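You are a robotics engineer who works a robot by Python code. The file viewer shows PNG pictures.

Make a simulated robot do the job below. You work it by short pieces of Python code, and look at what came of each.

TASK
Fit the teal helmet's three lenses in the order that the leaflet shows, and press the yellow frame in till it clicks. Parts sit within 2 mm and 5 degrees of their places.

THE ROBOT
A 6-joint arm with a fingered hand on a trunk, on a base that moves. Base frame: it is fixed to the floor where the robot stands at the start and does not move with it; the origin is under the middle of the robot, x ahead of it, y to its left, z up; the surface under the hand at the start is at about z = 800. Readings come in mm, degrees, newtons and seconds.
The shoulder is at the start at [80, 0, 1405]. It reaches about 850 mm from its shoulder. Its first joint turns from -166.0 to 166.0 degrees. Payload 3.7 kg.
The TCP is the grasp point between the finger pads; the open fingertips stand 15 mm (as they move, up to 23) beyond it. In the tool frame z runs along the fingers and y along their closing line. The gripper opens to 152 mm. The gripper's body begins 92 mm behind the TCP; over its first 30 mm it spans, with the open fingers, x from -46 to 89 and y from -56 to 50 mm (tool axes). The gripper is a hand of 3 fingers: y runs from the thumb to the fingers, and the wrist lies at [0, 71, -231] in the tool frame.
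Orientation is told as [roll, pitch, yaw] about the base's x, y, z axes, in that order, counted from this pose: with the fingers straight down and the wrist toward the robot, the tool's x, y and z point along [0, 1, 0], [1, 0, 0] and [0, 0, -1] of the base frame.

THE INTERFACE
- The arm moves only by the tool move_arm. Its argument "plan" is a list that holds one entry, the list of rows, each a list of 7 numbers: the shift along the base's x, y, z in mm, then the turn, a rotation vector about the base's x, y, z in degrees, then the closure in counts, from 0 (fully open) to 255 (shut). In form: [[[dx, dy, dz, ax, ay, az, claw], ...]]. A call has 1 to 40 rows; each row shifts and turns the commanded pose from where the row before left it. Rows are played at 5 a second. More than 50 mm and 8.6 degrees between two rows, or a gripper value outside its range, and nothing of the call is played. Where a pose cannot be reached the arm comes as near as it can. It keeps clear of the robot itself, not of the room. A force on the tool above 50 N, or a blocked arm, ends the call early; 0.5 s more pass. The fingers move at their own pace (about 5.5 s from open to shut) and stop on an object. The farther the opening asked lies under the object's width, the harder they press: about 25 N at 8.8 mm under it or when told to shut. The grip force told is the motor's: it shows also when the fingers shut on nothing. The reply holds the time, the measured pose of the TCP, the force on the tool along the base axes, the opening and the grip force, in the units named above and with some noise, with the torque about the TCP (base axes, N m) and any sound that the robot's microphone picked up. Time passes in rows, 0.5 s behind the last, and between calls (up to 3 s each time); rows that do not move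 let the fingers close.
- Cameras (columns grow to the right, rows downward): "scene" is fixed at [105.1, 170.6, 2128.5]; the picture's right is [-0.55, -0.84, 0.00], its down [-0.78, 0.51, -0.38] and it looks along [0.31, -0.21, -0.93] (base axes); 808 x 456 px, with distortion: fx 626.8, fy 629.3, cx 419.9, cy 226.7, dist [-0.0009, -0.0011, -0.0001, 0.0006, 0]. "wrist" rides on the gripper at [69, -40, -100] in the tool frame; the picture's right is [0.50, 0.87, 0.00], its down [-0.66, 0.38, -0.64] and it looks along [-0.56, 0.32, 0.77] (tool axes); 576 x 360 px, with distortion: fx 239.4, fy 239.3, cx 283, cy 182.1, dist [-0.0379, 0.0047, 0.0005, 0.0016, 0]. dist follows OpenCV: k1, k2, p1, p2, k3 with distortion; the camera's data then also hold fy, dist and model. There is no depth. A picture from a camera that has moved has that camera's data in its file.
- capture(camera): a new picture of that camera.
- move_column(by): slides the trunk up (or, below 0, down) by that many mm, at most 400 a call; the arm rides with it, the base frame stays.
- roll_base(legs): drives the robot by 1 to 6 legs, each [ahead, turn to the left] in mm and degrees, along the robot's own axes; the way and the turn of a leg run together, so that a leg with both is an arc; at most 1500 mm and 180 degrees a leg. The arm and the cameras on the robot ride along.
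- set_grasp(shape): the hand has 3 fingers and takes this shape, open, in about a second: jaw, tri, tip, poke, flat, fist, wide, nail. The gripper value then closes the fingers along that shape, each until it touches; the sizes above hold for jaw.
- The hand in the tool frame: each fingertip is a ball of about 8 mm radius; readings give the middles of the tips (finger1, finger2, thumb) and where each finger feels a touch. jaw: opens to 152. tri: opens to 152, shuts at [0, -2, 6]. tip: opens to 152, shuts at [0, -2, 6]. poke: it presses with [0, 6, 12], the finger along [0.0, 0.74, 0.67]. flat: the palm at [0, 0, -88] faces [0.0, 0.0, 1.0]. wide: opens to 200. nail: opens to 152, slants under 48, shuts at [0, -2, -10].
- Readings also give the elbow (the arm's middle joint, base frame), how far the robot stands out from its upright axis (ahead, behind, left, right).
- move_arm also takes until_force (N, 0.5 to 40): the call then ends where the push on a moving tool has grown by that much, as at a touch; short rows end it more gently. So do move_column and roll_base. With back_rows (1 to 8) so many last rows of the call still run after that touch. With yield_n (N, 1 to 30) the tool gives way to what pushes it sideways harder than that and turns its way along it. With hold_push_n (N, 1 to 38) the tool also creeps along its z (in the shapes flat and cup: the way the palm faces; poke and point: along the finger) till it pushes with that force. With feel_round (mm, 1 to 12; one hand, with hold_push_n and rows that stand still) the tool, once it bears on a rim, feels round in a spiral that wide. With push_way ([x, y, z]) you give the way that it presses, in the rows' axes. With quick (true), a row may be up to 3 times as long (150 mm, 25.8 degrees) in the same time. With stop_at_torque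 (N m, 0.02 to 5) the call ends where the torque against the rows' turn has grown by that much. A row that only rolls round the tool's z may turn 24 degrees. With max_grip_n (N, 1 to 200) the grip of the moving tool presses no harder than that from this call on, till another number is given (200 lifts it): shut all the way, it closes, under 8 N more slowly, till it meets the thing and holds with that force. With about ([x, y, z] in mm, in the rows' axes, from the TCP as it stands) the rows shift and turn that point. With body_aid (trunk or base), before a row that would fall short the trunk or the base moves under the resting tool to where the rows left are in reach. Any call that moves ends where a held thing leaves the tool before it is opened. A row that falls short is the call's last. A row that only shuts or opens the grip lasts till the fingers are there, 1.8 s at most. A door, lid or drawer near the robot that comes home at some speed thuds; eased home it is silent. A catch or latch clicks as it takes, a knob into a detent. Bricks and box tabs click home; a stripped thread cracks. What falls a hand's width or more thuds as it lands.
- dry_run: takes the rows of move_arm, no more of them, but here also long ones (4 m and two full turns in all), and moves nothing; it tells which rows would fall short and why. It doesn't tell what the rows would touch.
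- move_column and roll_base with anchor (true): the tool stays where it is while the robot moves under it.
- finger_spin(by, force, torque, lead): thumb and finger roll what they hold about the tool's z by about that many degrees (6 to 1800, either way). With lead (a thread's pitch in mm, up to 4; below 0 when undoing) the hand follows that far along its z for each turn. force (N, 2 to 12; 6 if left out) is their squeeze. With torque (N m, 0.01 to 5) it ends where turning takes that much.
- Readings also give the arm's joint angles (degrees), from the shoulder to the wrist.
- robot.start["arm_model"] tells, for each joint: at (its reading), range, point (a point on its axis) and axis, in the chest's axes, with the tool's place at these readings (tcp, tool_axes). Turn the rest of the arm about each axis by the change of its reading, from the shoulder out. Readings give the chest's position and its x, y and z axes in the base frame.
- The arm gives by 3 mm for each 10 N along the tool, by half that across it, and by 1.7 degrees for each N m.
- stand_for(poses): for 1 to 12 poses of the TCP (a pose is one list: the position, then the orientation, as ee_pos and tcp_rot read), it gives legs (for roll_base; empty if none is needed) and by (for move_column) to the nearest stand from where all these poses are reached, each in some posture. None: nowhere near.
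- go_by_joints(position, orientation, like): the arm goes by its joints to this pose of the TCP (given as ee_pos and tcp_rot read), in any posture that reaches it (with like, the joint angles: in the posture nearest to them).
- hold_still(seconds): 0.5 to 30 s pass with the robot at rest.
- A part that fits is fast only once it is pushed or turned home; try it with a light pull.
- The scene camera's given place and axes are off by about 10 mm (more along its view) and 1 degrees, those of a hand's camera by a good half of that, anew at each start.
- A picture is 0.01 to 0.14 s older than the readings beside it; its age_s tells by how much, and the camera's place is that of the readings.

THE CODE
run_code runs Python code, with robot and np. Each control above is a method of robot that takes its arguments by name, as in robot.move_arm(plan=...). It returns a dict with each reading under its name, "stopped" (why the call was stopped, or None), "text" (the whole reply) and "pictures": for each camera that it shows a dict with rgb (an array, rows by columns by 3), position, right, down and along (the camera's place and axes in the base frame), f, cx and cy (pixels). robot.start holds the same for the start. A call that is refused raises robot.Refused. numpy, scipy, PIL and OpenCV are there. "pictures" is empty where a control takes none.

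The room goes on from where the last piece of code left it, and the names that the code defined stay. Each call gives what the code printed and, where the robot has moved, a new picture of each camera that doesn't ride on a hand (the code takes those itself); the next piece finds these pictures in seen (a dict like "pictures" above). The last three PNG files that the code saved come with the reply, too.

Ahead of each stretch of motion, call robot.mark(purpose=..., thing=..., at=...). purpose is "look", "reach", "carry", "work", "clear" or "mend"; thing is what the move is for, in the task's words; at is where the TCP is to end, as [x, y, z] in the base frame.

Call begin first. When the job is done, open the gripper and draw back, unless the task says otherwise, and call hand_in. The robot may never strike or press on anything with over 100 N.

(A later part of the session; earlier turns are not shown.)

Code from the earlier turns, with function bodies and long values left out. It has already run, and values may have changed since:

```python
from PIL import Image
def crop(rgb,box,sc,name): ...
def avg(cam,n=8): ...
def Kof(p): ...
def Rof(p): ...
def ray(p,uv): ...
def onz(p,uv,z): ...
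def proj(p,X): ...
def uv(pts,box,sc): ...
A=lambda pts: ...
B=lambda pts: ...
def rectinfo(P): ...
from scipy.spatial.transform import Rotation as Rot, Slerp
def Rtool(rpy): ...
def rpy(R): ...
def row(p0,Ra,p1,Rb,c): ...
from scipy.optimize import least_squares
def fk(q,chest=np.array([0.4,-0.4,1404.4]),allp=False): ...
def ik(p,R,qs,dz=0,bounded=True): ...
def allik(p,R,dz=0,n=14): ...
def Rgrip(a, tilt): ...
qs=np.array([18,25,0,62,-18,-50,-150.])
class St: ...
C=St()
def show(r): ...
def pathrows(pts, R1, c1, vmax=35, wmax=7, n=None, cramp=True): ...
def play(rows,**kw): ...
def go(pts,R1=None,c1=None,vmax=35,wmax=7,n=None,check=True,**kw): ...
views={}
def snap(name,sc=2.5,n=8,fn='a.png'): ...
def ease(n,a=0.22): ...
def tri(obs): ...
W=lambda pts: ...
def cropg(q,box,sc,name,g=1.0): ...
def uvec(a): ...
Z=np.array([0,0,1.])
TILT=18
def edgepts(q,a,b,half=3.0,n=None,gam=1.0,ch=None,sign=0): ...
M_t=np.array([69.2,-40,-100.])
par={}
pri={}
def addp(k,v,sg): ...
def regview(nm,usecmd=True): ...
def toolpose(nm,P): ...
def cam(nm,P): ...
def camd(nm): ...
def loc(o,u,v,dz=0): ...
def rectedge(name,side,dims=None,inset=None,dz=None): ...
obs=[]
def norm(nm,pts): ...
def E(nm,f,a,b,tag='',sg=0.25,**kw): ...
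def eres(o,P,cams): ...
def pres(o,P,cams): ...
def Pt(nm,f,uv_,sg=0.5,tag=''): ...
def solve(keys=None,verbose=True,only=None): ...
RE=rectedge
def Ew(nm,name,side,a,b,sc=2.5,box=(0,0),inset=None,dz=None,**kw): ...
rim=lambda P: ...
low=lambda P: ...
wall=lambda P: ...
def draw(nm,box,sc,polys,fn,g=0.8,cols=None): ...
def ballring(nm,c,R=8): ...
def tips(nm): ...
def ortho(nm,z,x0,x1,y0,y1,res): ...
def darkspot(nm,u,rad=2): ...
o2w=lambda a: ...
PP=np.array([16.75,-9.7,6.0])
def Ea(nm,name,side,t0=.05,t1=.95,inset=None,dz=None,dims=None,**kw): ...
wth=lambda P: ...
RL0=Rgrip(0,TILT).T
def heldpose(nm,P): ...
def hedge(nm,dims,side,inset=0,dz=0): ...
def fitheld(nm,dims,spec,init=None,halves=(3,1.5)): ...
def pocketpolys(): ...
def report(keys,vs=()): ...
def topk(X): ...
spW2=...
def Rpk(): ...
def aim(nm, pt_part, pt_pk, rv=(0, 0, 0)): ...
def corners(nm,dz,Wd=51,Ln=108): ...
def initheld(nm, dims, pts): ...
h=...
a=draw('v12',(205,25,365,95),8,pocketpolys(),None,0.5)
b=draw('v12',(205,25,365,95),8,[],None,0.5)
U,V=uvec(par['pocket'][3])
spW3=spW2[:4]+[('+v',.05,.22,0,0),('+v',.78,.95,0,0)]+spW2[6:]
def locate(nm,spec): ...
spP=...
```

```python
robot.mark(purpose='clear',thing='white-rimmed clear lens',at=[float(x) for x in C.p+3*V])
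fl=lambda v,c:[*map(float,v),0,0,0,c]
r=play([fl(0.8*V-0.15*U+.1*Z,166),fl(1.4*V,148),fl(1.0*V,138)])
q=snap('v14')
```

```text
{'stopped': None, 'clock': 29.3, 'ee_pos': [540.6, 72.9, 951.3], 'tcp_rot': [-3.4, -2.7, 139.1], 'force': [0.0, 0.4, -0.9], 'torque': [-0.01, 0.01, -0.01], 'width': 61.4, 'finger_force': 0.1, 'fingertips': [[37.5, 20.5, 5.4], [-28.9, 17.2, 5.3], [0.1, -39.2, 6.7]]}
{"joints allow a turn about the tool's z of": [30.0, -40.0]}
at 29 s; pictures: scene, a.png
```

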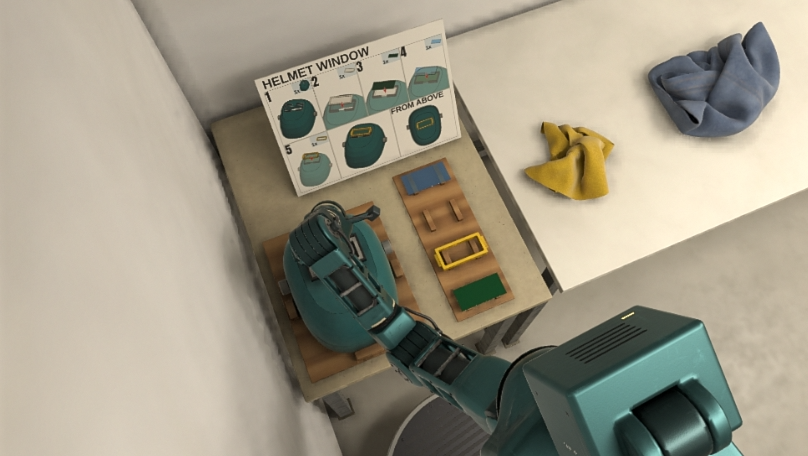

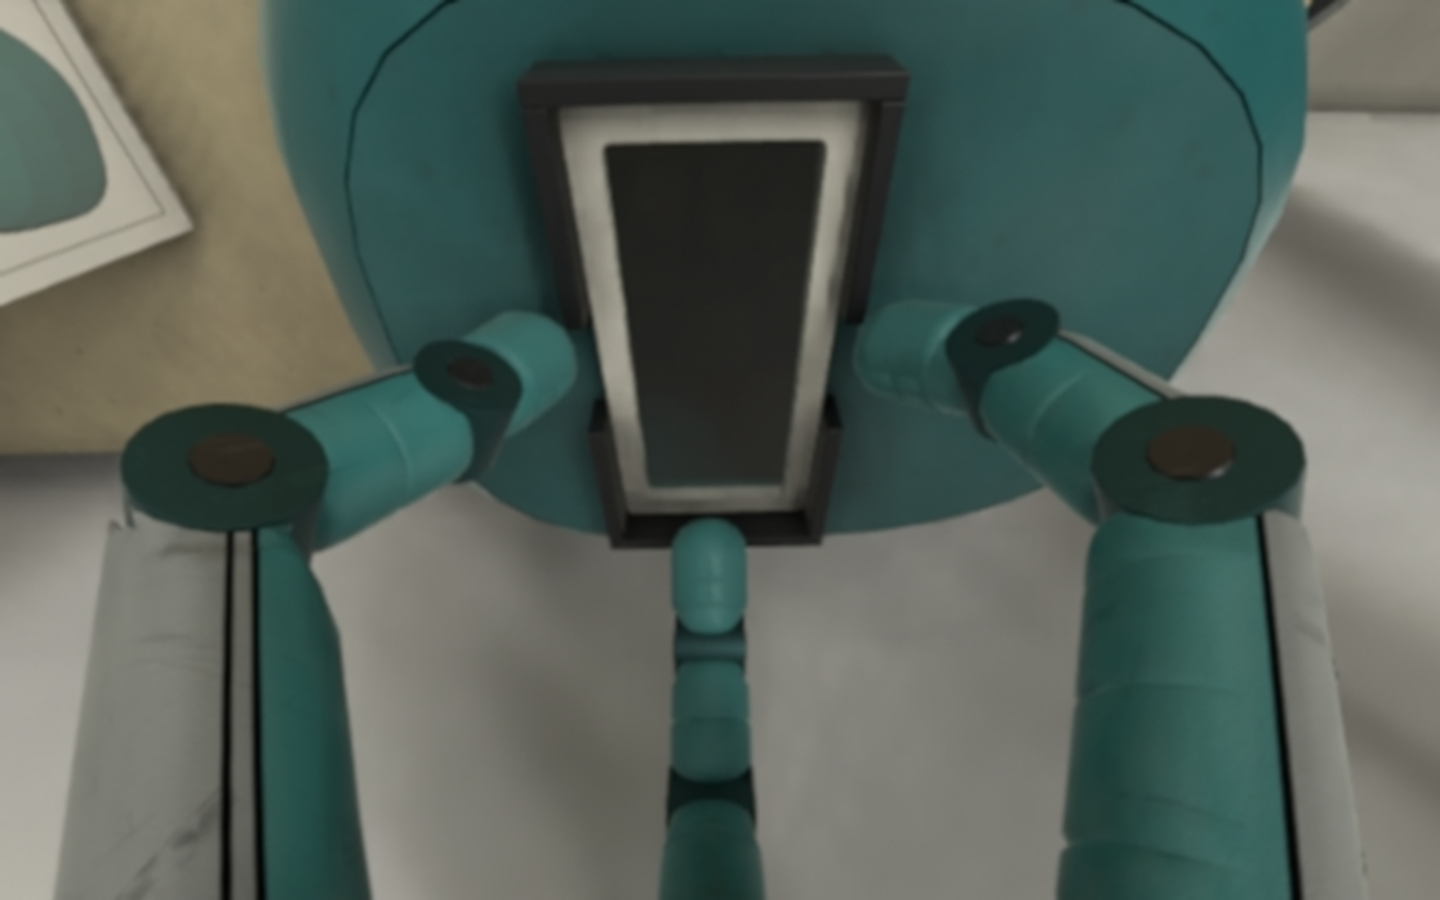

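```python
regview('v14');par['dv14']=par['dv13'].copy()
spPf=[('+u',.01,.35,{}),('-u',.01,.35,{})]+spP[2:6]+[('-v',.1,.9,dict(dz=low))]
locate('v14',spPf)
def seat_init(nm,z):
    p,R=toolpose(nm,par);c=par['pocket'][:3]+z*Z
    return np.r_[RL0.T@(R.T@(c-p)-PP),Rot.from_matrix(RL0.T@R.T@Rpk()).as_rotvec(degrees=True)]
fitheld('v14','white_d',[('+u',.05,.95,6.4,0),('-u',.05,.95,6.4,0),('-v',.05,.95,6.4,0),('+v',.05,.3,0,0),('+v',.7,.95,0,0),('+u',.42,.58,0,0),('-u',.42,.58,0,0)],seat_init('v14',-10),halves=(1.5,1))
corners('v14',0)
qq=camd('v14')
print(topk(onz(qq,W([[603,145],[826,140]]),par['pocket'][2]-10)),topk(onz(qq,W([[648,487],[782,485]]),par['pocket'][2]-14)))
c,R=heldpose('v14',par);zz=par['pocket'][2]
draw('v14',(195,15,375,230),6,[[loc(par['pocket'],a*w_/2,b*l_/2,-10) for a,b in((1,1),(1,-1),(-1,-1),(-1,1),(1,1))] for w_,l_ in((51,108),(39,96))],'c.png',0.7)
for dz in(-70,-150,-190,-220):
    for k,dzz in(('green',-3),('blue',-2),('yellow',-4)):
        Rg=Rgrip(par[k][3],TILT);print(dz,k,*ik(par[k][:3]+dzz*Z-Rg@PP,Rg,qs,dz),*ik(par[k][:3]+50*Z-30*V-Rg@PP,Rg,qs,dz))
```

```text
v14 read-cmd [-1.9 -0.8  0.1] cam-cmd [-2.1 -0.5  0.2]
dv14 [ 0.1   0.12 -0.23  0.1  -0.03 -0.02]
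   v14 pocket+u 0.11 0.2
   v14 pocket-u -0.08 0.06
   v14 pocket+u -0.24 0.05
   v14 pocket-u 0.18 0.02
   v14 pocket+v -0.03 0.02
   v14 pocket+v -0.03 0.03
   v14 pocket-v 0.04 0.32
hv14 [ -1.63  14.05 -12.67  12.99  -1.05  -0.05] +- [0.07 0.18 0.23 0.2  0.4  0.19]
  res v14 held+u [ 0.35 -0.09 -0.38 -0.27 -0.5  -0.81 -0.58 -0.7  -0.85 -0.79 -0.9  -1.06]
  res v14 held-u [-0.15  0.04  0.13  0.18  0.31  0.38  0.53  0.7   0.51  0.67  0.99  1.03]
  res v14 held+u [0.49 0.42 0.35 0.32 0.16]
centre [-0.42 -0.89 -8.44] rot [-0.67 -0.5  -0.18]
[[ 25.25  53.03  -8.85]
 [-25.75  53.19  -9.3 ]
 [ 24.9  -54.96  -7.58]
 [-26.09 -54.81  -8.03]]
tips [[-35.23 -14.29   7.9 ]
 [  1.13  41.23  11.88]
 [ 35.17 -11.98   6.13]]
[[ 19.4 -45.5 -10. ]
 [-20.2 -45.6 -10. ]] [[ 19.1  47.5 -14. ]
 [-19.5  47.8 -14. ]]
-70 green [  40.    -4.5    0.   113.6   11.2  -77.5 -172. ] 11.527008415464927 [  44.2    1.1    0.   120.1   12.6  -90.2 -172. ] 19.717052697476404
-70 blue [  25.4   55.6    0.    13.5    7.4  -34.3 -164.1] 10.906653081648862 [  28.5   56.3    0.    23.3    8.6  -46.3 -166.7] 3.423141754857426e-13
-70 yellow [  33.9   10.4    0.    97.     9.4  -74.5 -167.6] 3.7263613736010364e-13 [  38.2   14.8    0.   102.9   11.4  -85.4 -169.7] 4.210320652977546e-13
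-150 green [  42.5    0.3    0.   126.4   13.8  -95.  -171.4] 2.694388467973234e-13 [  47.6    8.5    0.   130.    17.2 -107.3 -171.9] 1.419730255023015e-08
-150 blue [  25.5   49.6    0.    43.8    5.3  -59.6 -160.9] 5.862397633835348e-13 [  28.5   52.2    0.    49.7    6.7  -68.4 -163.2] 2.899907255151956e-13
-150 yellow [  33.9   14.5    0.   109.4    9.1  -90.9 -164.9] 1.553168290876504e-12 [  38.2   21.1    0.   112.6   11.6 -101.  -166.5] 3.083701921249355e-13
-190 green [  42.5    4.5    0.   131.8   14.1 -104.2 -169. ] 2.5260426713219224e-13 [  47.7   13.2    0.   133.8   18.3 -115.  -169.1] 4.541044736691543
-190 blue [  25.5   49.6    0.    52.4    4.9  -68.3 -160. ] 2.2872308219994392e-11 [  28.5   53.6    0.    55.4    6.4  -75.5 -162.3] 3.2073411813083127e-13
-190 yellow [  33.9   17.9    0.   114.2    9.2  -98.9 -163.7] 1.9677022952606095e-13 [  38.2   25.4    0.   116.    12.  -108.6 -164.9] 3.30729803736996e-13
-220 green [  42.5    8.3    0.   135.2   14.7 -111.4 -167.1] 9.023026870963903e-12 [  48.2   14.3    0.   135.3   19.8 -115.  -167.9] 27.295706529654687
-220 blue [  25.5   50.6    0.    57.     4.7  -73.8 -159.5] 4.951855209919839e-13 [  28.5   55.4    0.    58.3    6.3  -80.2 -161.8] 2.703999926698519e-13
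-220 yellow [  33.9   21.     0.   117.1    9.4 -104.9 -162.7] 3.3170858490858243e-13 [  38.2   29.2    0.   117.8   12.5 -114.1 -163.6] 3.359905763193751e-13
at 29 s; pictures: c.png
```

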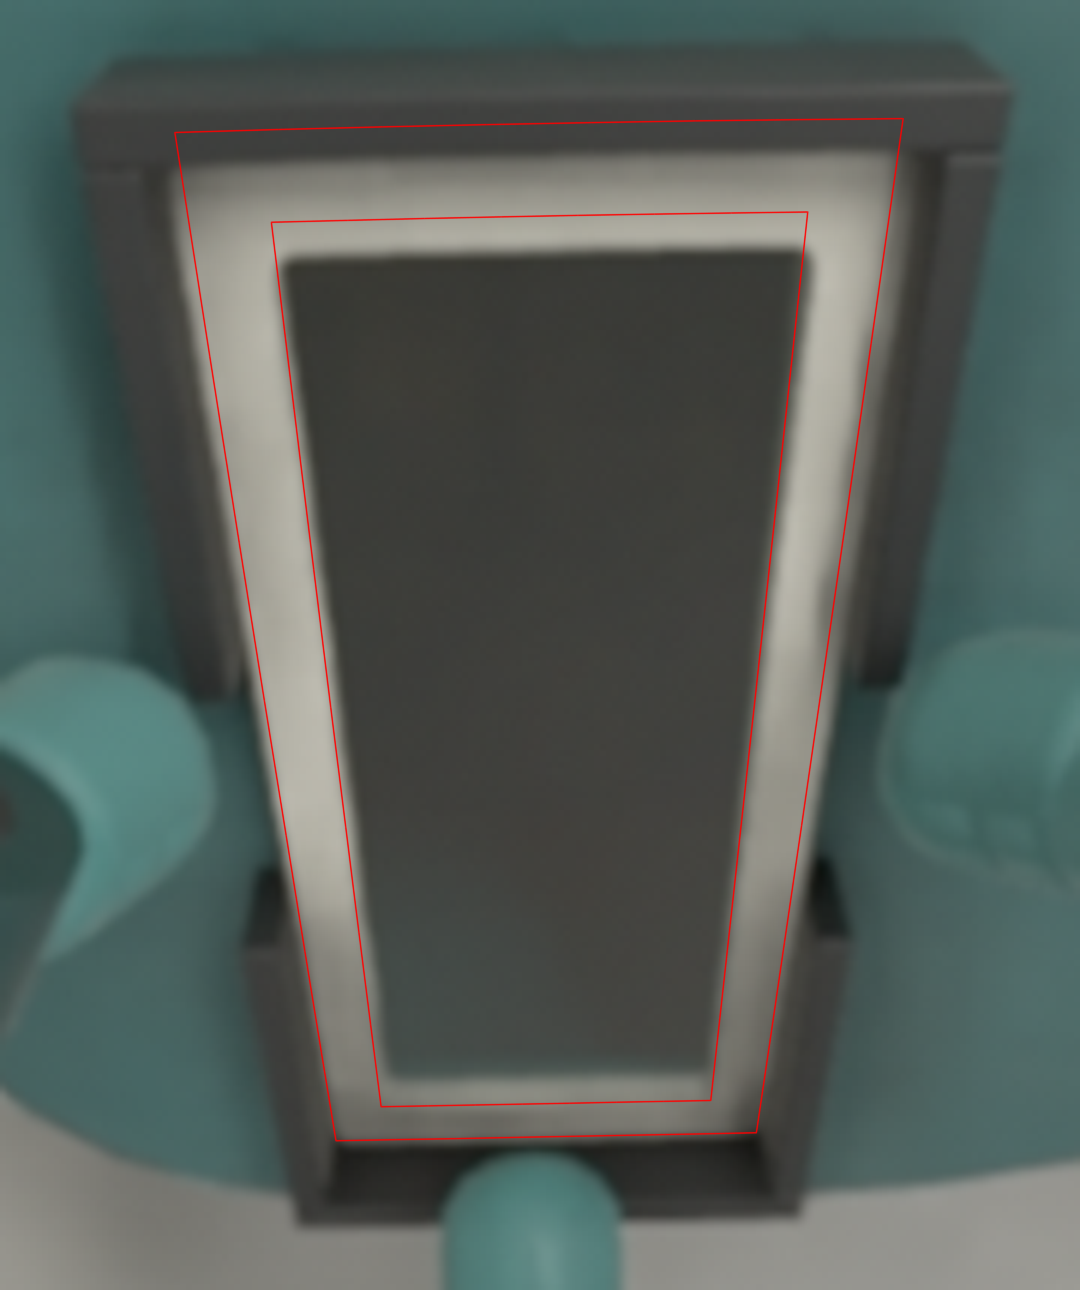

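```python
h=initheld('v14','white_d',[([19.4,-48,0],[603,145]),([-19.4,-48,0],[826,140]),([19.4,48,-4],[648,487]),([-19.4,48,-4],[782,485])])
fitheld('v14','white_d',[('+u',.05,.95,6.4,0),('-u',.05,.95,6.4,0),('-v',.05,.95,6.4,0),('+v',.05,.3,0,0),('+v',.7,.95,0,0),('+u',.42,.58,0,0),('-u',.42,.58,0,0),('+v',.1,.9,6.4,-4)],h,halves=(2,1.5))
corners('v14',0);report([],['v14'])
print(topk(cam('v14',par)[0]))
qq=camd('v14');print(topk(onz(qq,uv([[200,163],[880,151]],(195,15),6),par['pocket'][2])))
```

```text
hv14 [ -1.65  16.49 -12.62  11.3   -0.96   0.  ] +- [0.07 0.21 0.26 0.21 0.4  0.19]
  res v14 held+u [-0.07 -0.48 -0.51 -0.39 -0.63 -0.63 -0.41 -0.62 -0.57 -0.6  -1.18 -0.67]
  res v14 held-u [0.27 0.36 0.31 0.35 0.4  0.39 0.49 0.58 0.33 0.44 0.73 0.65]
  res v14 held+u [0.58 0.56 0.55 0.43]
  res v14 held-u [-0.45 -0.39 -0.32 -0.37]
  res v14 held+v [0.3  0.37 0.41 0.34 0.3  0.34 0.37 0.33]
centre [-0.43  1.49 -8.97] rot [-2.36 -0.4  -0.14]
[[ 25.2   55.39 -11.02]
 [-25.8   55.5  -11.37]
 [ 24.93 -52.52  -6.56]
 [-26.07 -52.4   -6.92]]
tips [[-35.23 -14.29   7.9 ]
 [  1.13  41.23  11.88]
 [ 35.17 -11.98   6.13]]
   v14 pocket+u 0.11 0.2
   v14 pocket-u -0.08 0.06
   v14 pocket+u -0.24 0.05
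   v14 pocket-u 0.18 0.02
   v14 pocket+v -0.03 0.02
   v14 pocket+v -0.03 0.03
   v14 pocket-v 0.04 0.32
   v14 held+u -0.56 0.24
   v14 held-u 0.44 0.14
   v14 held-v -0.02 0.05
   v14 held+v -0.15 0.04
   v14 held+v -0.16 0.08
   v14 held+u 0.53 0.06
   v14 held-u -0.38 0.04
   v14 held+v 0.34 0.03
[  1.9 -78.5 103.9]
[[ 22.1 -54.3   0. ]
 [-21.9 -54.3   0. ]]
at 29 s; pictures: none, as the robot has not moved
```

```python
Rg=Rgrip(par['green'][3],TILT)
robot.mark(purpose='reach',thing='dark green lens',at=[float(x) for x in par['green'][:3]-3*Z-Rg@PP])
Rm=Rgrip(-10.7,10);pk=par['pocket'][:3].copy()
r=go([C.p+15*Z,pk-50*V-35*U+24*Z-Rm@PP],Rm,132,vmax=15,wmax=3)
q=snap('v15');regview('v15')
rects=lambda z,dims=((51,108),(39,96)):[[loc(par['pocket'],a*w_/2,b*l_/2,z) for a,b in((1,1),(1,-1),(-1,-1),(-1,1),(1,1))] for w_,l_ in dims]
draw('v15',(140,55,330,225),7,rects(-10)+pocketpolys()[:4],'c.png',0.7);
```

```text
{'stopped': None, 'clock': 31.0, 'ee_pos': [496.4, 41.1, 970.1], 'tcp_rot': [-8.4, -5.0, 139.5], 'force': [0.0, -0.8, 0.0], 'torque': [0.0, 0.01, -0.02], 'width': 72.6, 'finger_force': 0.1, 'fingertips': [[37.9, 22.0, 6.7], [-39.5, 22.9, 6.4], [0.4, -44.6, 5.2]]}
{"joints allow a turn about the tool's z of": [20.0, -40.0]}
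v15 read-cmd [-2.1 -0.6  0.4] cam-cmd [-3.1  1.1  0.8]
at 31 s; pictures: scene, a.png, c.png
```

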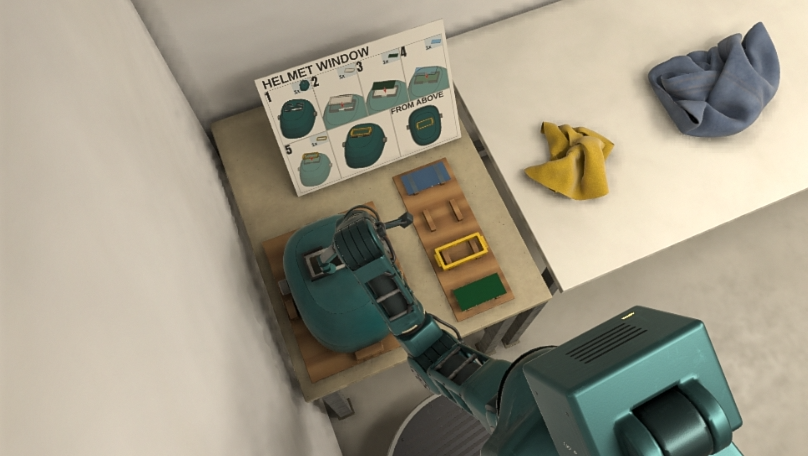

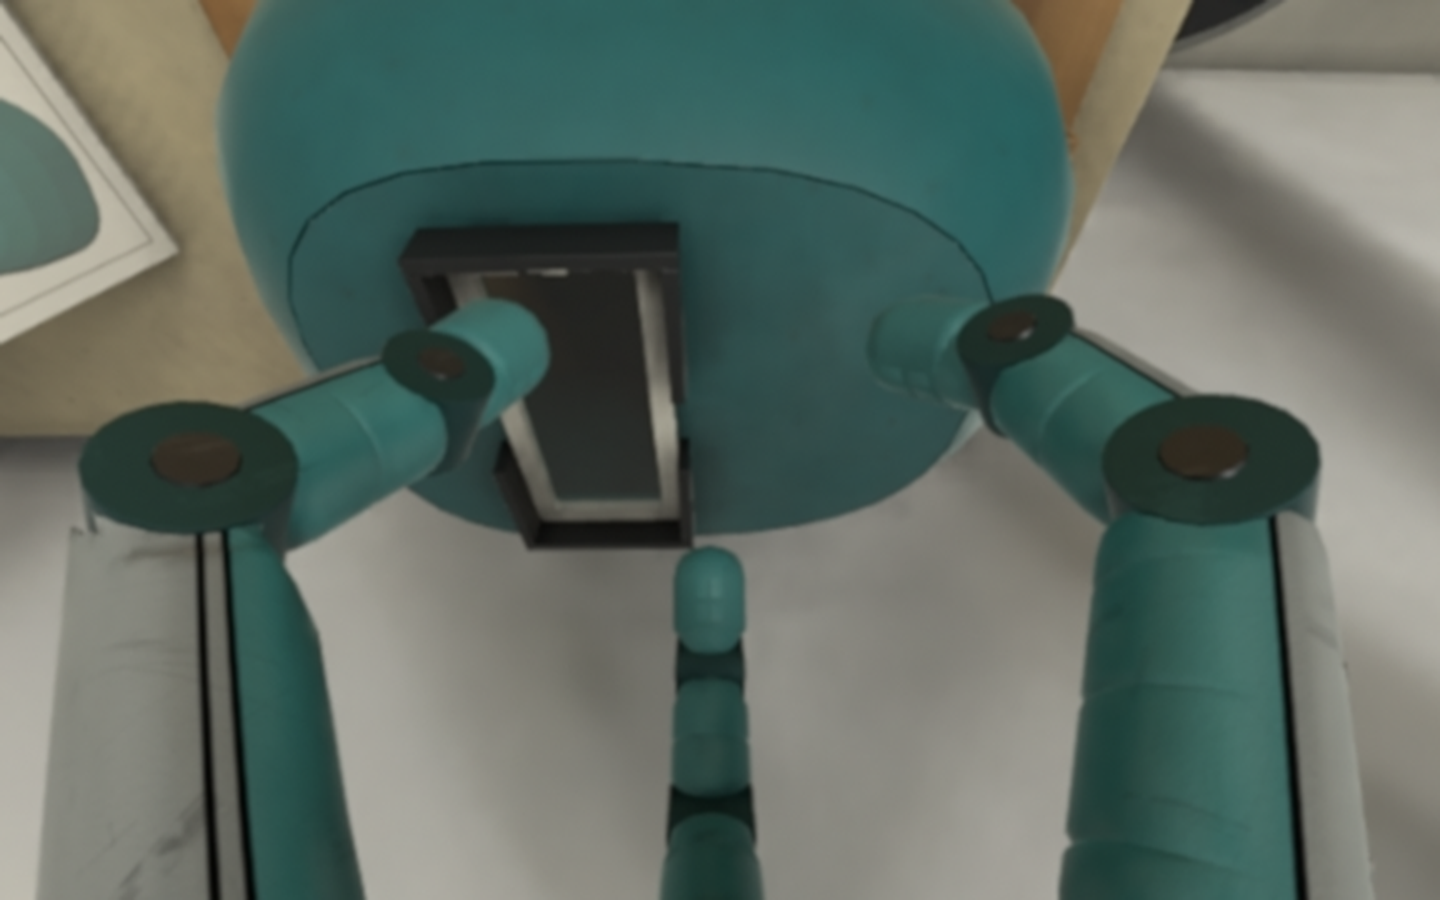

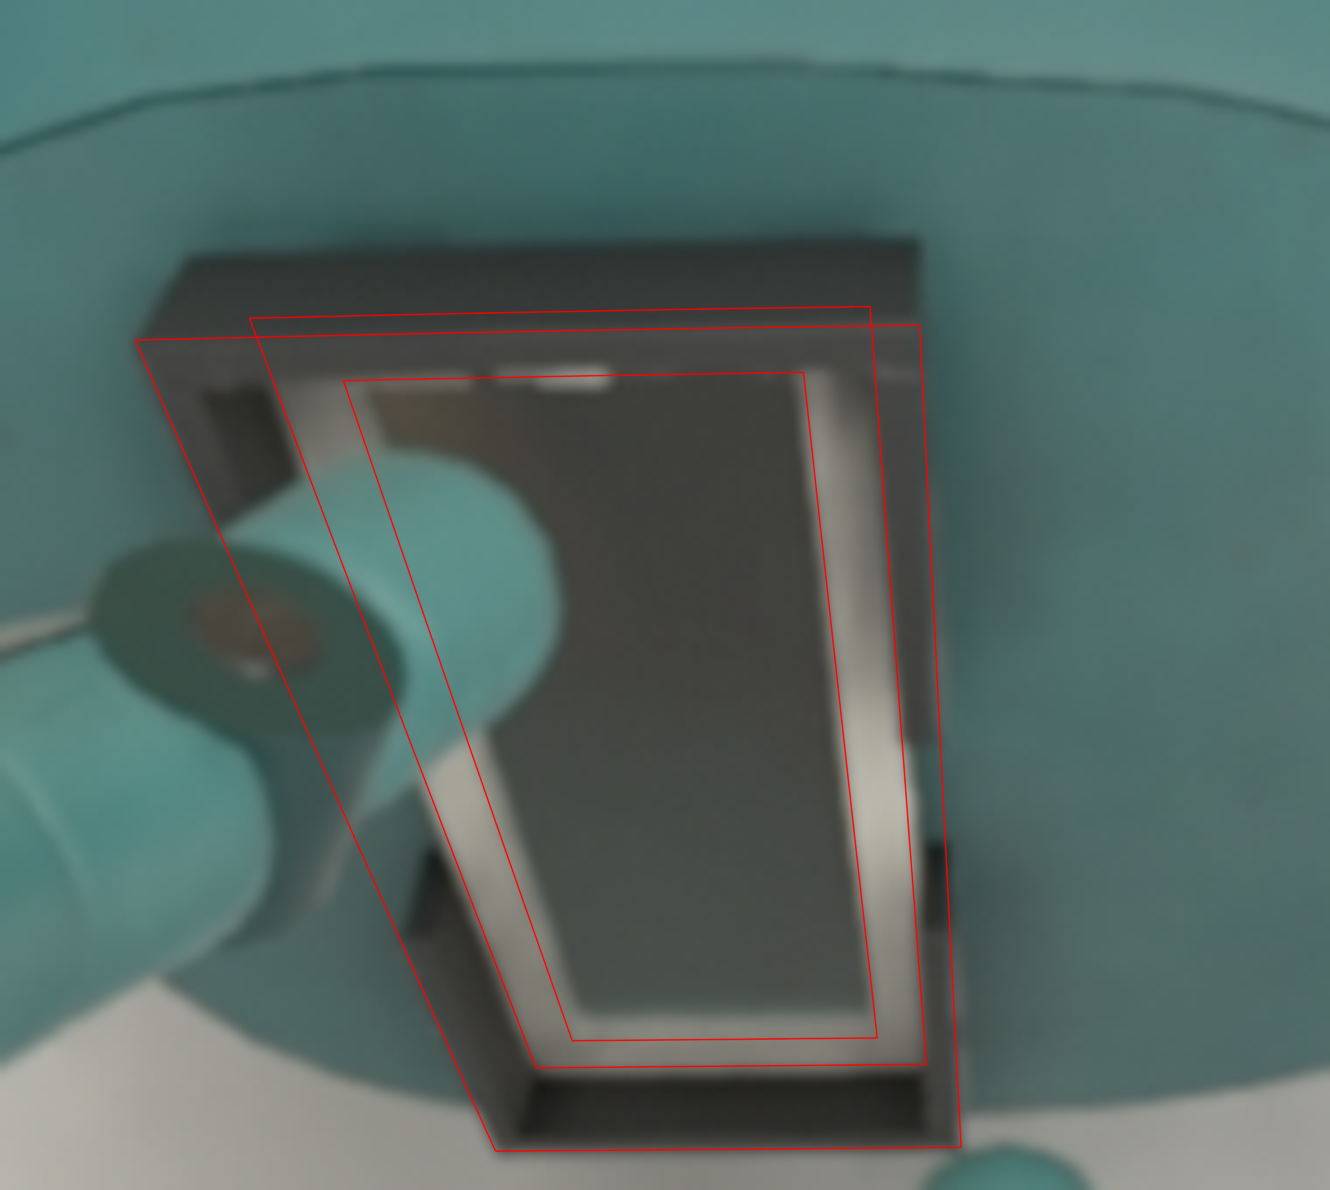

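```python
late=['v9','v10','v11','v12','v13','v14','v15']
def camtcp(v): return v['position']-Rtool(v['read']['tcp_rot'])@M_t
off=np.mean([np.array(views[n]['read']['ee_pos'])-views[n]['cmd'][0] for n in late]+[camtcp(views[n])-views[n]['cmd'][0] for n in late],0);print(off)
C.p=C.p+off
for n in late:
    p,R=toolpose(n,par);views[n]['cmd']=(views[n]['cmd'][0]+off,views[n]['cmd'][1]);regview(n);pri['d'+n]=(np.zeros(6),np.array([.35,.35,.35,.1,.1,.1]));par['d'+n][:3]=p-views[n]['tp']
obs[:]=[o for o in obs if not(o['v']=='v14' and o['tag'].startswith('held'))];par.pop('hv14')
locate('v15',[('+u',.01,.17,{}),('-u',.01,.35,{}),('+u',.72,.97,{}),('-u',.72,.93,{}),('+v',.05,.95,{}),('-v',.1,.9,dict(dz=low))]);pri['dv15']=pri['dv14']
addp('w3',[*(pk+V-9.5*Z),-10.8],[5,5,5,2]);addp('w3t',[0,6.],[5,1])
def w3e(side,ins=False,dz=0):
    def f(P):
        a,b=RE('w3',side,dims='white_d',inset=(lambda P:P['w3t'][1]) if ins else None,dz=lambda P:dz)(P);Rr=Rot.from_rotvec(uvec(P['w3'][3])[0]*P['w3t'][0],degrees=True).as_matrix();c=P['w3'][:3]
        return c+Rr@(a-c),c+Rr@(b-c)
    return f
def Ef(nm,f,t0,t1,tag,**kw):
    a,b=f(par);x=proj(camd(nm),[a+(b-a)*t0,a+(b-a)*t1]);E(nm,f,x[0],x[1],tag,**kw)
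for sd in('+u','-u'):
    Ef('v14',w3e(sd,True),.05,.95,'w3in'+sd,half=2);Ef('v14',w3e(sd),.45,.58,'w3'+sd,half=2)
E('v14',w3e('-v',True),W([615,145]),W([815,140]),'w3in-v',half=2);Ef('v14',w3e('+v'),.05,.3,'w3+v',half=2)
Ef('v15',w3e('-u',True),.05,.95,'w3in-u',half=2);Ef('v15',w3e('+u',True),.5,.9,'w3in+u',half=2,sg=1.);Ef('v15',w3e('+u'),.55,.95,'w3+u',half=2);Ef('v15',w3e('+u'),.08,.14,'w3+u',half=2);Ef('v15',w3e('+v'),.05,.95,'w3+v',half=2.5)
solve(verbose=False);report(['mount','pocket','pocket_d','white_d','w3','w3t','green','blue','yellow','white','th']+['d'+n for n in late],['v14','v15']);print(topk(par['w3'][:3]))
```

```text
[-1.8  0.1  0.4]
v9 read-cmd [ 1.8 -0.1 -0.4] cam-cmd [0.4 0.7 0.5]
v10 read-cmd [-0.3  0.4 -0.2] cam-cmd [-0.5 -0.3  1.2]
v11 read-cmd [-0.2  0.4 -0.4] cam-cmd [-0.4 -0.4  0.9]
v12 read-cmd [ 0.7  0.1 -0.9] cam-cmd [-0.4 -0.3 -0.3]
v13 read-cmd [ 0.9  0.5 -0.2] cam-cmd [-0.3  0.   0.1]
v14 read-cmd [-0.  -0.9 -0.3] cam-cmd [-0.2 -0.5 -0.3]
v15 read-cmd [-0.3 -0.7 -0. ] cam-cmd [-1.2  1.   0.4]
dv15 [ 0.93  0.18 -0.55 -0.05 -0.01  0.02]
   v15 pocket+u -0.17 0.82
   v15 pocket-u -0.1 0.59
   v15 pocket+u -0.25 0.3
   v15 pocket-u 0.17 0.15
   v15 pocket+v -0.16 0.06
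   v15 pocket-v 0.06 0.2
mount [-0.92  0.48  4.61 -0.18  0.31  0.42]
pocket [537.99  66.76 936.61 -10.68]
pocket_d [ 59.91 116.55   3.84  13.33]
white_d [ 51.69 108.94]
w3 [537.81  68.17 927.49 -10.99]
w3t [-1.64  6.69]
green [ 341.78 -171.34  802.75  -10.34]
blue [ 637.01 -225.74  800.68  -10.34]
yellow [ 439.8  -189.31  811.86  -10.48]
white [ 538.39 -207.29  803.49  -10.54]
th [ 4.08 11.85  6.38  2.  ]
dv9 [-0.3  -0.09  0.21  0.03  0.03  0.06]
dv10 [ 0.31 -0.25  0.03  0.12 -0.01 -0.02]
dv11 [0. 0. 0. 0. 0. 0.]
dv12 [-0.07 -0.08 -0.49  0.16 -0.02  0.  ]
dv13 [-0.15 -0.14  0.41  0.16 -0.02 -0.06]
dv14 [ 0.17  0.11 -0.28  0.24 -0.01 -0.02]
dv15 [ 0.02  0.07 -0.12 -0.17 -0.    0.04]
   v14 pocket+u -0.05 0.2
   v14 pocket-u -0.05 0.05
   v14 pocket+u -0.19 0.05
   v14 pocket-u 0.12 0.02
   v14 pocket+v -0.08 0.01
   v14 pocket+v -0.02 0.04
   v14 pocket-v 0.02 0.33
   v15 pocket+u 0.07 0.83
   v15 pocket-u -0.09 0.58
   v15 pocket+u -0.14 0.3
   v15 pocket-u 0.16 0.15
   v15 pocket+v -0.09 0.06
   v15 pocket-v 0.12 0.2
   v14 w3in+u 0.14 0.42
   v14 w3+u 0.56 0.09
   v14 w3in-u -0.07 0.18
   v14 w3-u -0.33 0.04
   v14 w3in-v -0.05 0.12
   v14 w3+v 0.37 0.02
   v15 w3in-u 0.2 0.24
   v15 w3in+u -0.33 0.13
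   v15 w3+u 0.03 0.07
   v15 w3+u -0.66 0.11
   v15 w3+v -0.22 0.13
[-0.4  1.4 -9.1]
at 31 s; pictures: none, as the robot has not moved
```

```python
Rg=Rgrip(par['green'][3]-0.3,TILT);g=par['green'][:3]-3*Z;tgt=g-Rg@PP
print(ik(tgt+116*Z,Rg,qs,-70),ik(tgt,Rg,qs,-170))
r=go([[420,-110,978],tgt+116*Z],Rg,134,vmax=32)
if r:
    r=robot.move_column(by=-100);C.last=r;C.p=C.p-100*Z;show(r)
    q=snap('g1');regview('g1')
```

```text
(array([  42.4,    3.9,    0. ,  131.3,   14. , -103.3, -169.1]), np.float64(3.7432344353389693e-13)) (array([  42.4,    2.2,    0. ,  129.2,   13.8,  -99.5, -170.1]), np.float64(1.800643639037824e-11))
{'stopped': None, 'clock': 33.7, 'ee_pos': [343.3, -156.1, 927.5], 'tcp_rot': [-15.8, -9.0, 140.9], 'force': [-0.8, -0.6, 0.2], 'torque': [0.02, 0.01, 0.03], 'width': 72.6, 'finger_force': 0.1, 'fingertips': [[37.9, 22.0, 6.7], [-39.5, 22.9, 6.4], [0.4, -44.6, 5.2]]}
{"joints allow a turn about the tool's z of": [30.0, 0.0]}
{'stopped': None, 'clock': 35.4, 'ee_pos': [344.7, -155.9, 826.7], 'tcp_rot': [-15.7, -9.0, 140.8], 'force': [-0.4, 0.0, -0.2], 'torque': [-0.01, -0.01, 0.01], 'width': 72.6, 'finger_force': 0.1, 'fingertips': [[37.9, 22.0, 6.7], [-39.5, 22.9, 6.4], [0.4, -44.6, 5.2]]}
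g1 read-cmd [-0.1 -0.8 -0.7] cam-cmd [-0.2  1.2  0.1]
at 35 s; pictures: scene, a.png
```

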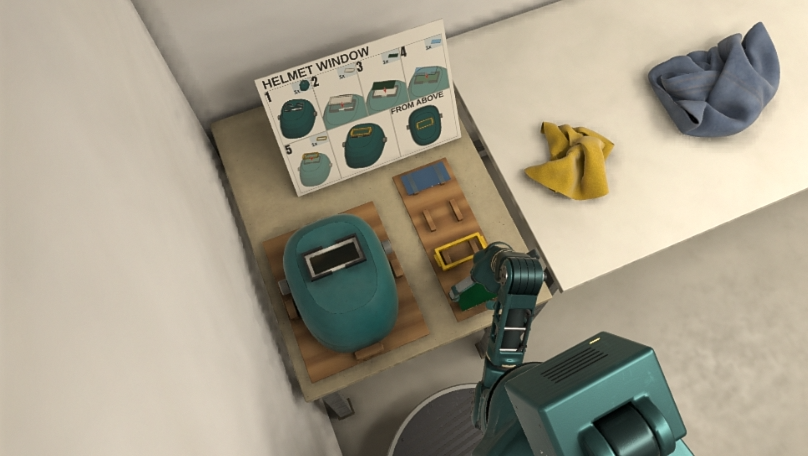

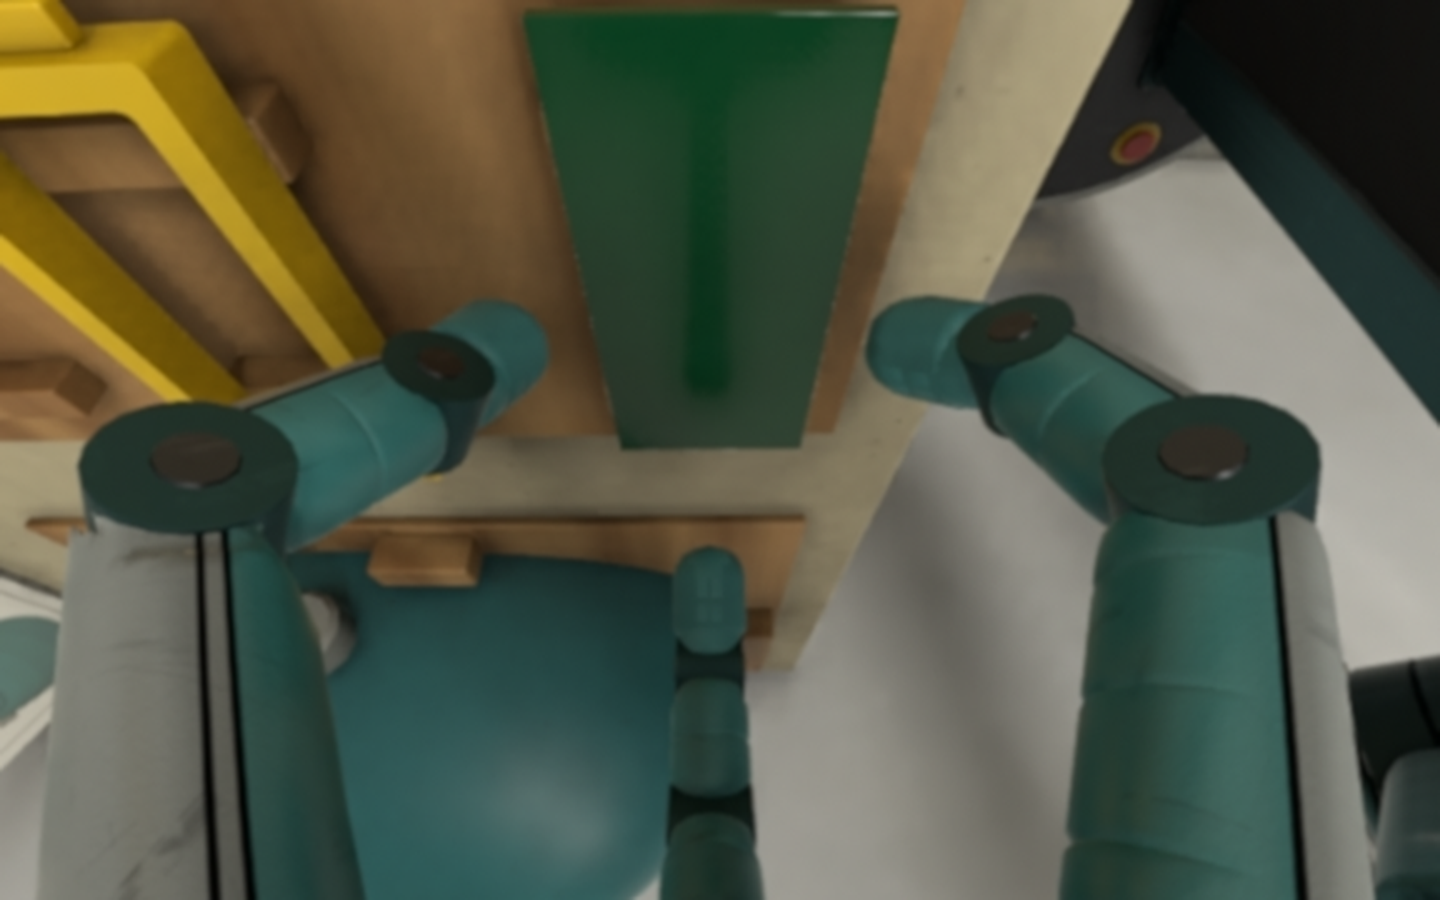

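```python
S2=avg('scene',10);views['S2']=S2
a=draw('g1',(200,0,260,25),20,[],None,.6);b=draw('g1',(310,0,370,25),20,[],None,.6);c=draw('v4',(516,165,576,200),20,[],None,.6)
Image.fromarray(np.vstack([a,b,c])).save('a.png')
draw('S2',(295,225,375,290),14,rects(-9.5),'b.png',.8)
a=draw('v7',(20,5,120,80),12,[],'c.png',.7)
```

```text
at 35 s; pictures: a.png, b.png, c.png
```

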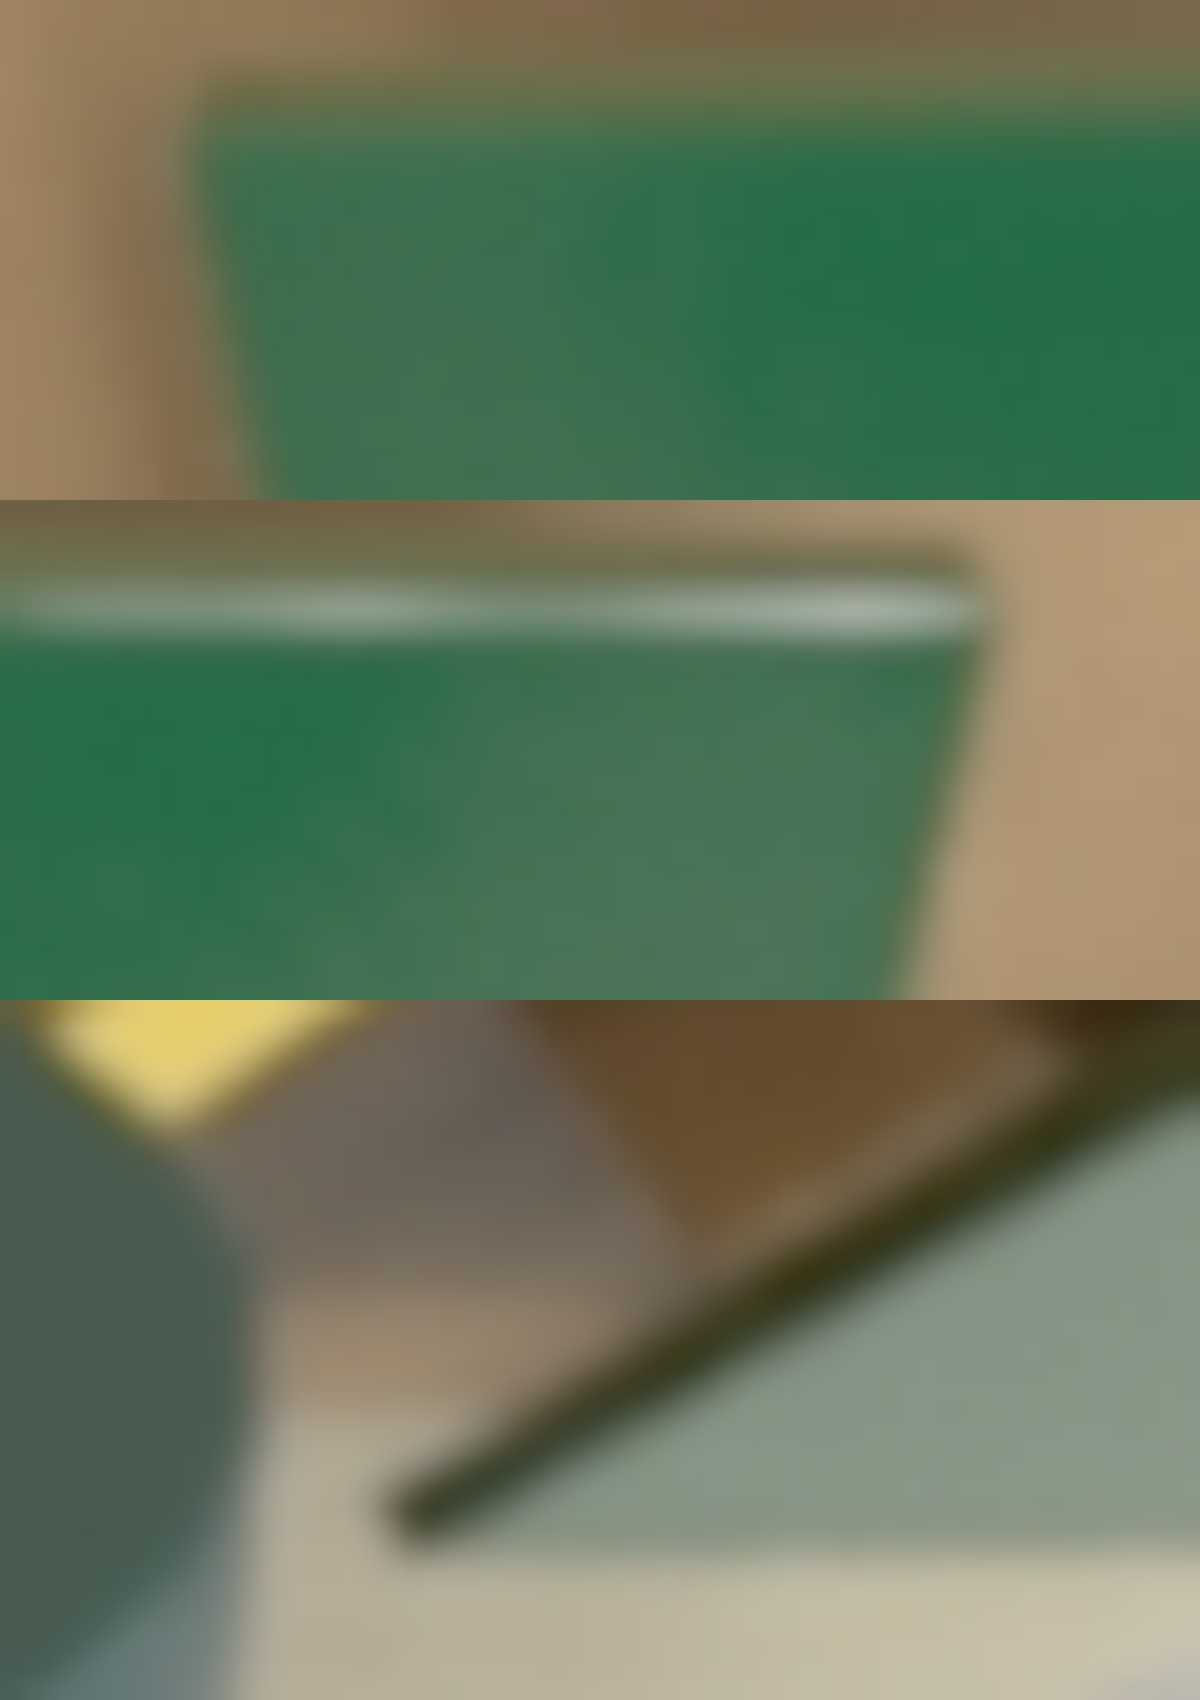

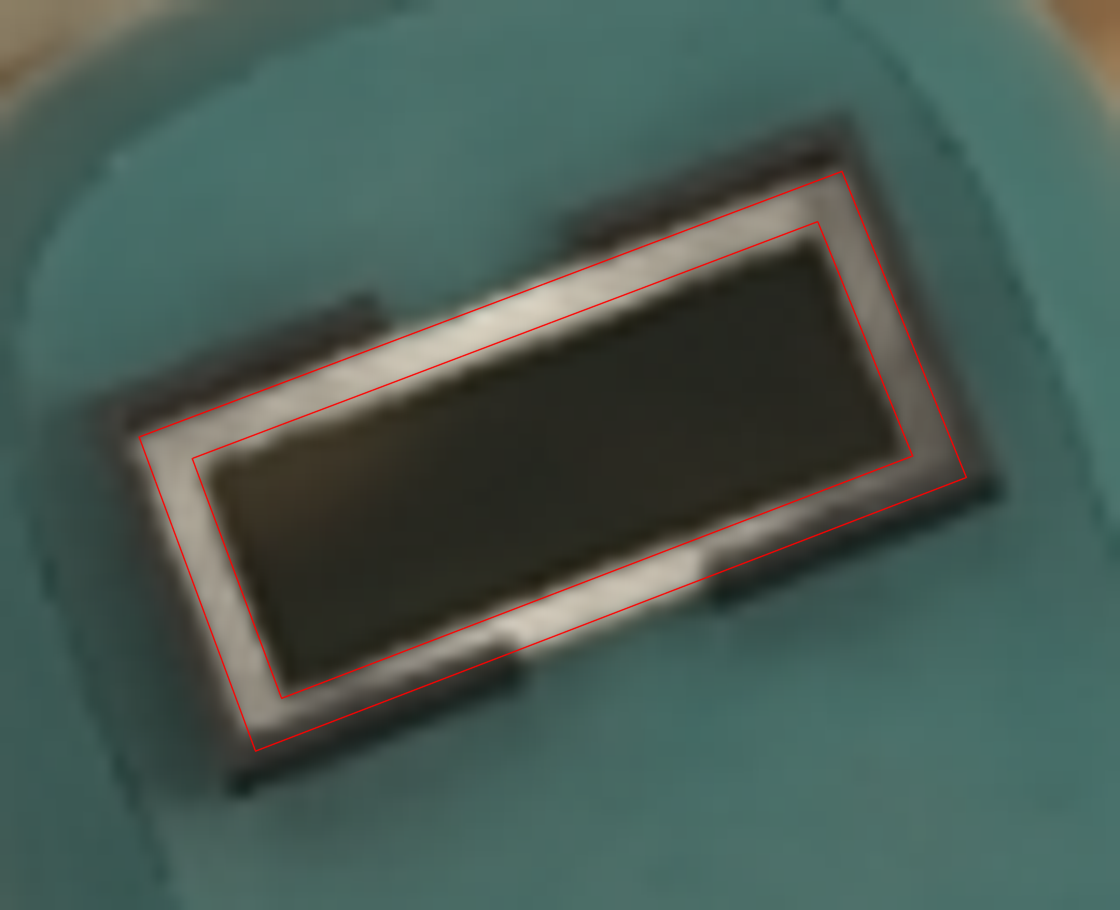

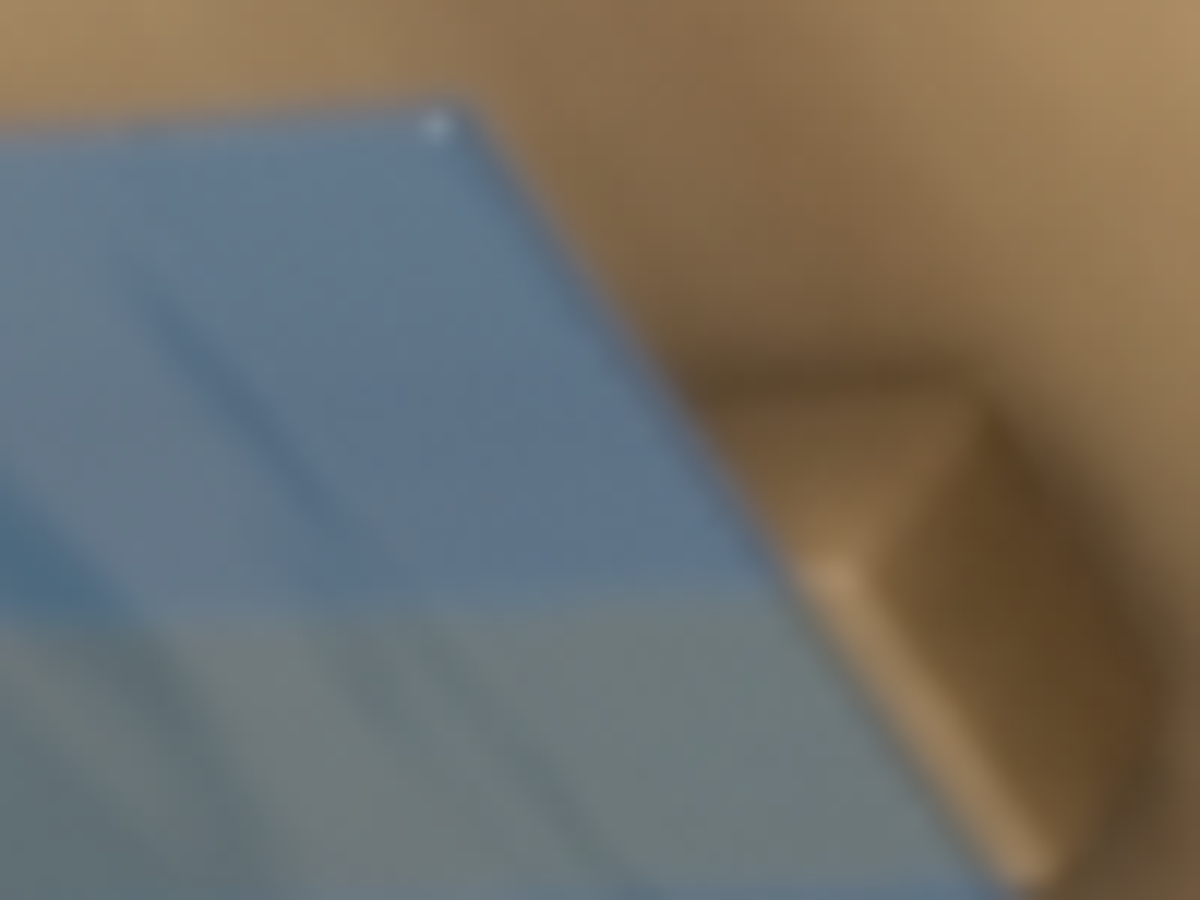

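```python
for sd in('+u','-u','+v'): Ea('g1','green',sd,half=3)
gth=lambda P:-P['th'][3];par['th'][3]=3
pts=np.array([[215,5.9],[235,5.4],[255,5.1],[328,4.9],[352,4.9]]);obs.append(dict(v='g1',f=RE('green','-v'),pts=pts,n=norm('g1',pts),tag='green-v',sg=.8))
k20=dict(sc=20,box=(516,165))
Ew('v4','green','+u',[500,520],[1150,125],half=1.5,**k20);Ew('v4','green','+u',[750,270],[1050,95],half=1.5,dz=gth,**k20)
Ea('g1','yellow','-u',.03,.38);Ea('g1','yellow','-u',.25,.42,dz=lambda P:-P['th'][1]);Ea('g1','yellow','-v',.05,.25,half=2.5)
solve(verbose=False);report(['mount','green','green_d','th','dg1','yellow','yellow_d','white'],['g1'])
def rel(nm,k):
    p,R=toolpose(nm,par);U_,V_=uvec(par[k][3]);M=np.array([U_,V_,Z])
    return M@(p+R@PP-par[k][:3]),Rot.from_matrix(M@R@RL0).as_rotvec(degrees=True)
print(rel('g1','green'),rel('v4','white'))
```

```text
mount [-0.65  0.64  4.44 -0.09  0.26  0.49]
green [ 341.5  -171.01  802.08  -10.62]
green_d [ 50.98 107.7 ]
th [ 4.09 11.97  6.39  2.39]
dg1 [ 0.11 -0.21  0.48  0.01 -0.01  0.01]
yellow [ 439.72 -189.16  811.38  -10.55]
yellow_d [ 51.49 108.77]
white [ 538.47 -207.39  803.23  -10.63]
   g1 green+u -0.21 0.38
   g1 green-u 0.17 0.26
   g1 green+v 0.01 0.1
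   g1 green-v -0.01 0.26
   g1 yellow-u 0.08 0.04
   g1 yellow-u -0.09 0.04
   g1 yellow-v -0.02 0.21
(array([ 0.4, -0.5, 13.9]), array([0. , 0. , 0.1])) (array([-0.7,  0.5, -1. ]), array([-0.1, -0.1, -0.2]))
at 35 s; pictures: none, as the robot has not moved
```

```python
d,_=rel('g1','green');Ug,Vg=uvec(par['green'][3]);want=np.array([0,0.3,-2.9]);dd=np.array([Ug,Vg,Z]).T@(want-d)
r=go([C.p+dd],None,138,vmax=5,until_force=5)
q=snap('g2',fn=None)
par['gd']=np.array([50.9,107.7]);pri['gd']=(par['gd'].copy(),np.array([.01,.01]))
spG=[('+u',.03,.36,0,0),('-u',.03,.36,0,0),('+u',.68,.97,0,0),('-u',.68,.97,0,0),('+v',.05,.25,0,0),('+v',.75,.95,0,0),('-v',.55,.95,0,0)]
fitheld('g2','gd',spG,[0,-.3,2.9,0,0,0])
```

```text
{'stopped': None, 'clock': 36.9, 'ee_pos': [344.2, -153.4, 810.8], 'tcp_rot': [-15.8, -8.9, 140.7], 'force': [-0.5, -0.3, -1.0], 'torque': [-0.03, 0.0, 0.04], 'width': 70.2, 'finger_force': 0.0, 'fingertips': [[36.1, 22.3, 6.9], [-37.4, 22.3, 6.5], [-0.2, -42.7, 6.2]]}
{"joints allow a turn about the tool's z of": [40.0, 0.0]}
g2 read-cmd [-0.3  0.8  0.2] cam-cmd [-1.   0.4  0.1]
hg2 [ 0.09 -0.34  2.79  0.15  0.27 -0.21] +- [0.07 0.09 0.1  0.09 0.3  0.08]
  res g2 held+u [ 0.14  0.25 -0.05  0.1  -0.22 -0.35 -0.35 -0.23  0.33  0.5   0.64  0.96]
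  res g2 held-u [-0.14 -0.07 -0.18  0.02  0.05  0.29  0.42  0.37 -0.08 -0.4  -1.09 -1.12]
  res g2 held+u [-0.31 -0.37 -0.31 -0.32 -0.35]
  res g2 held-u [0.38 0.32 0.37 0.33 0.16]
at 37 s; pictures: scene
```

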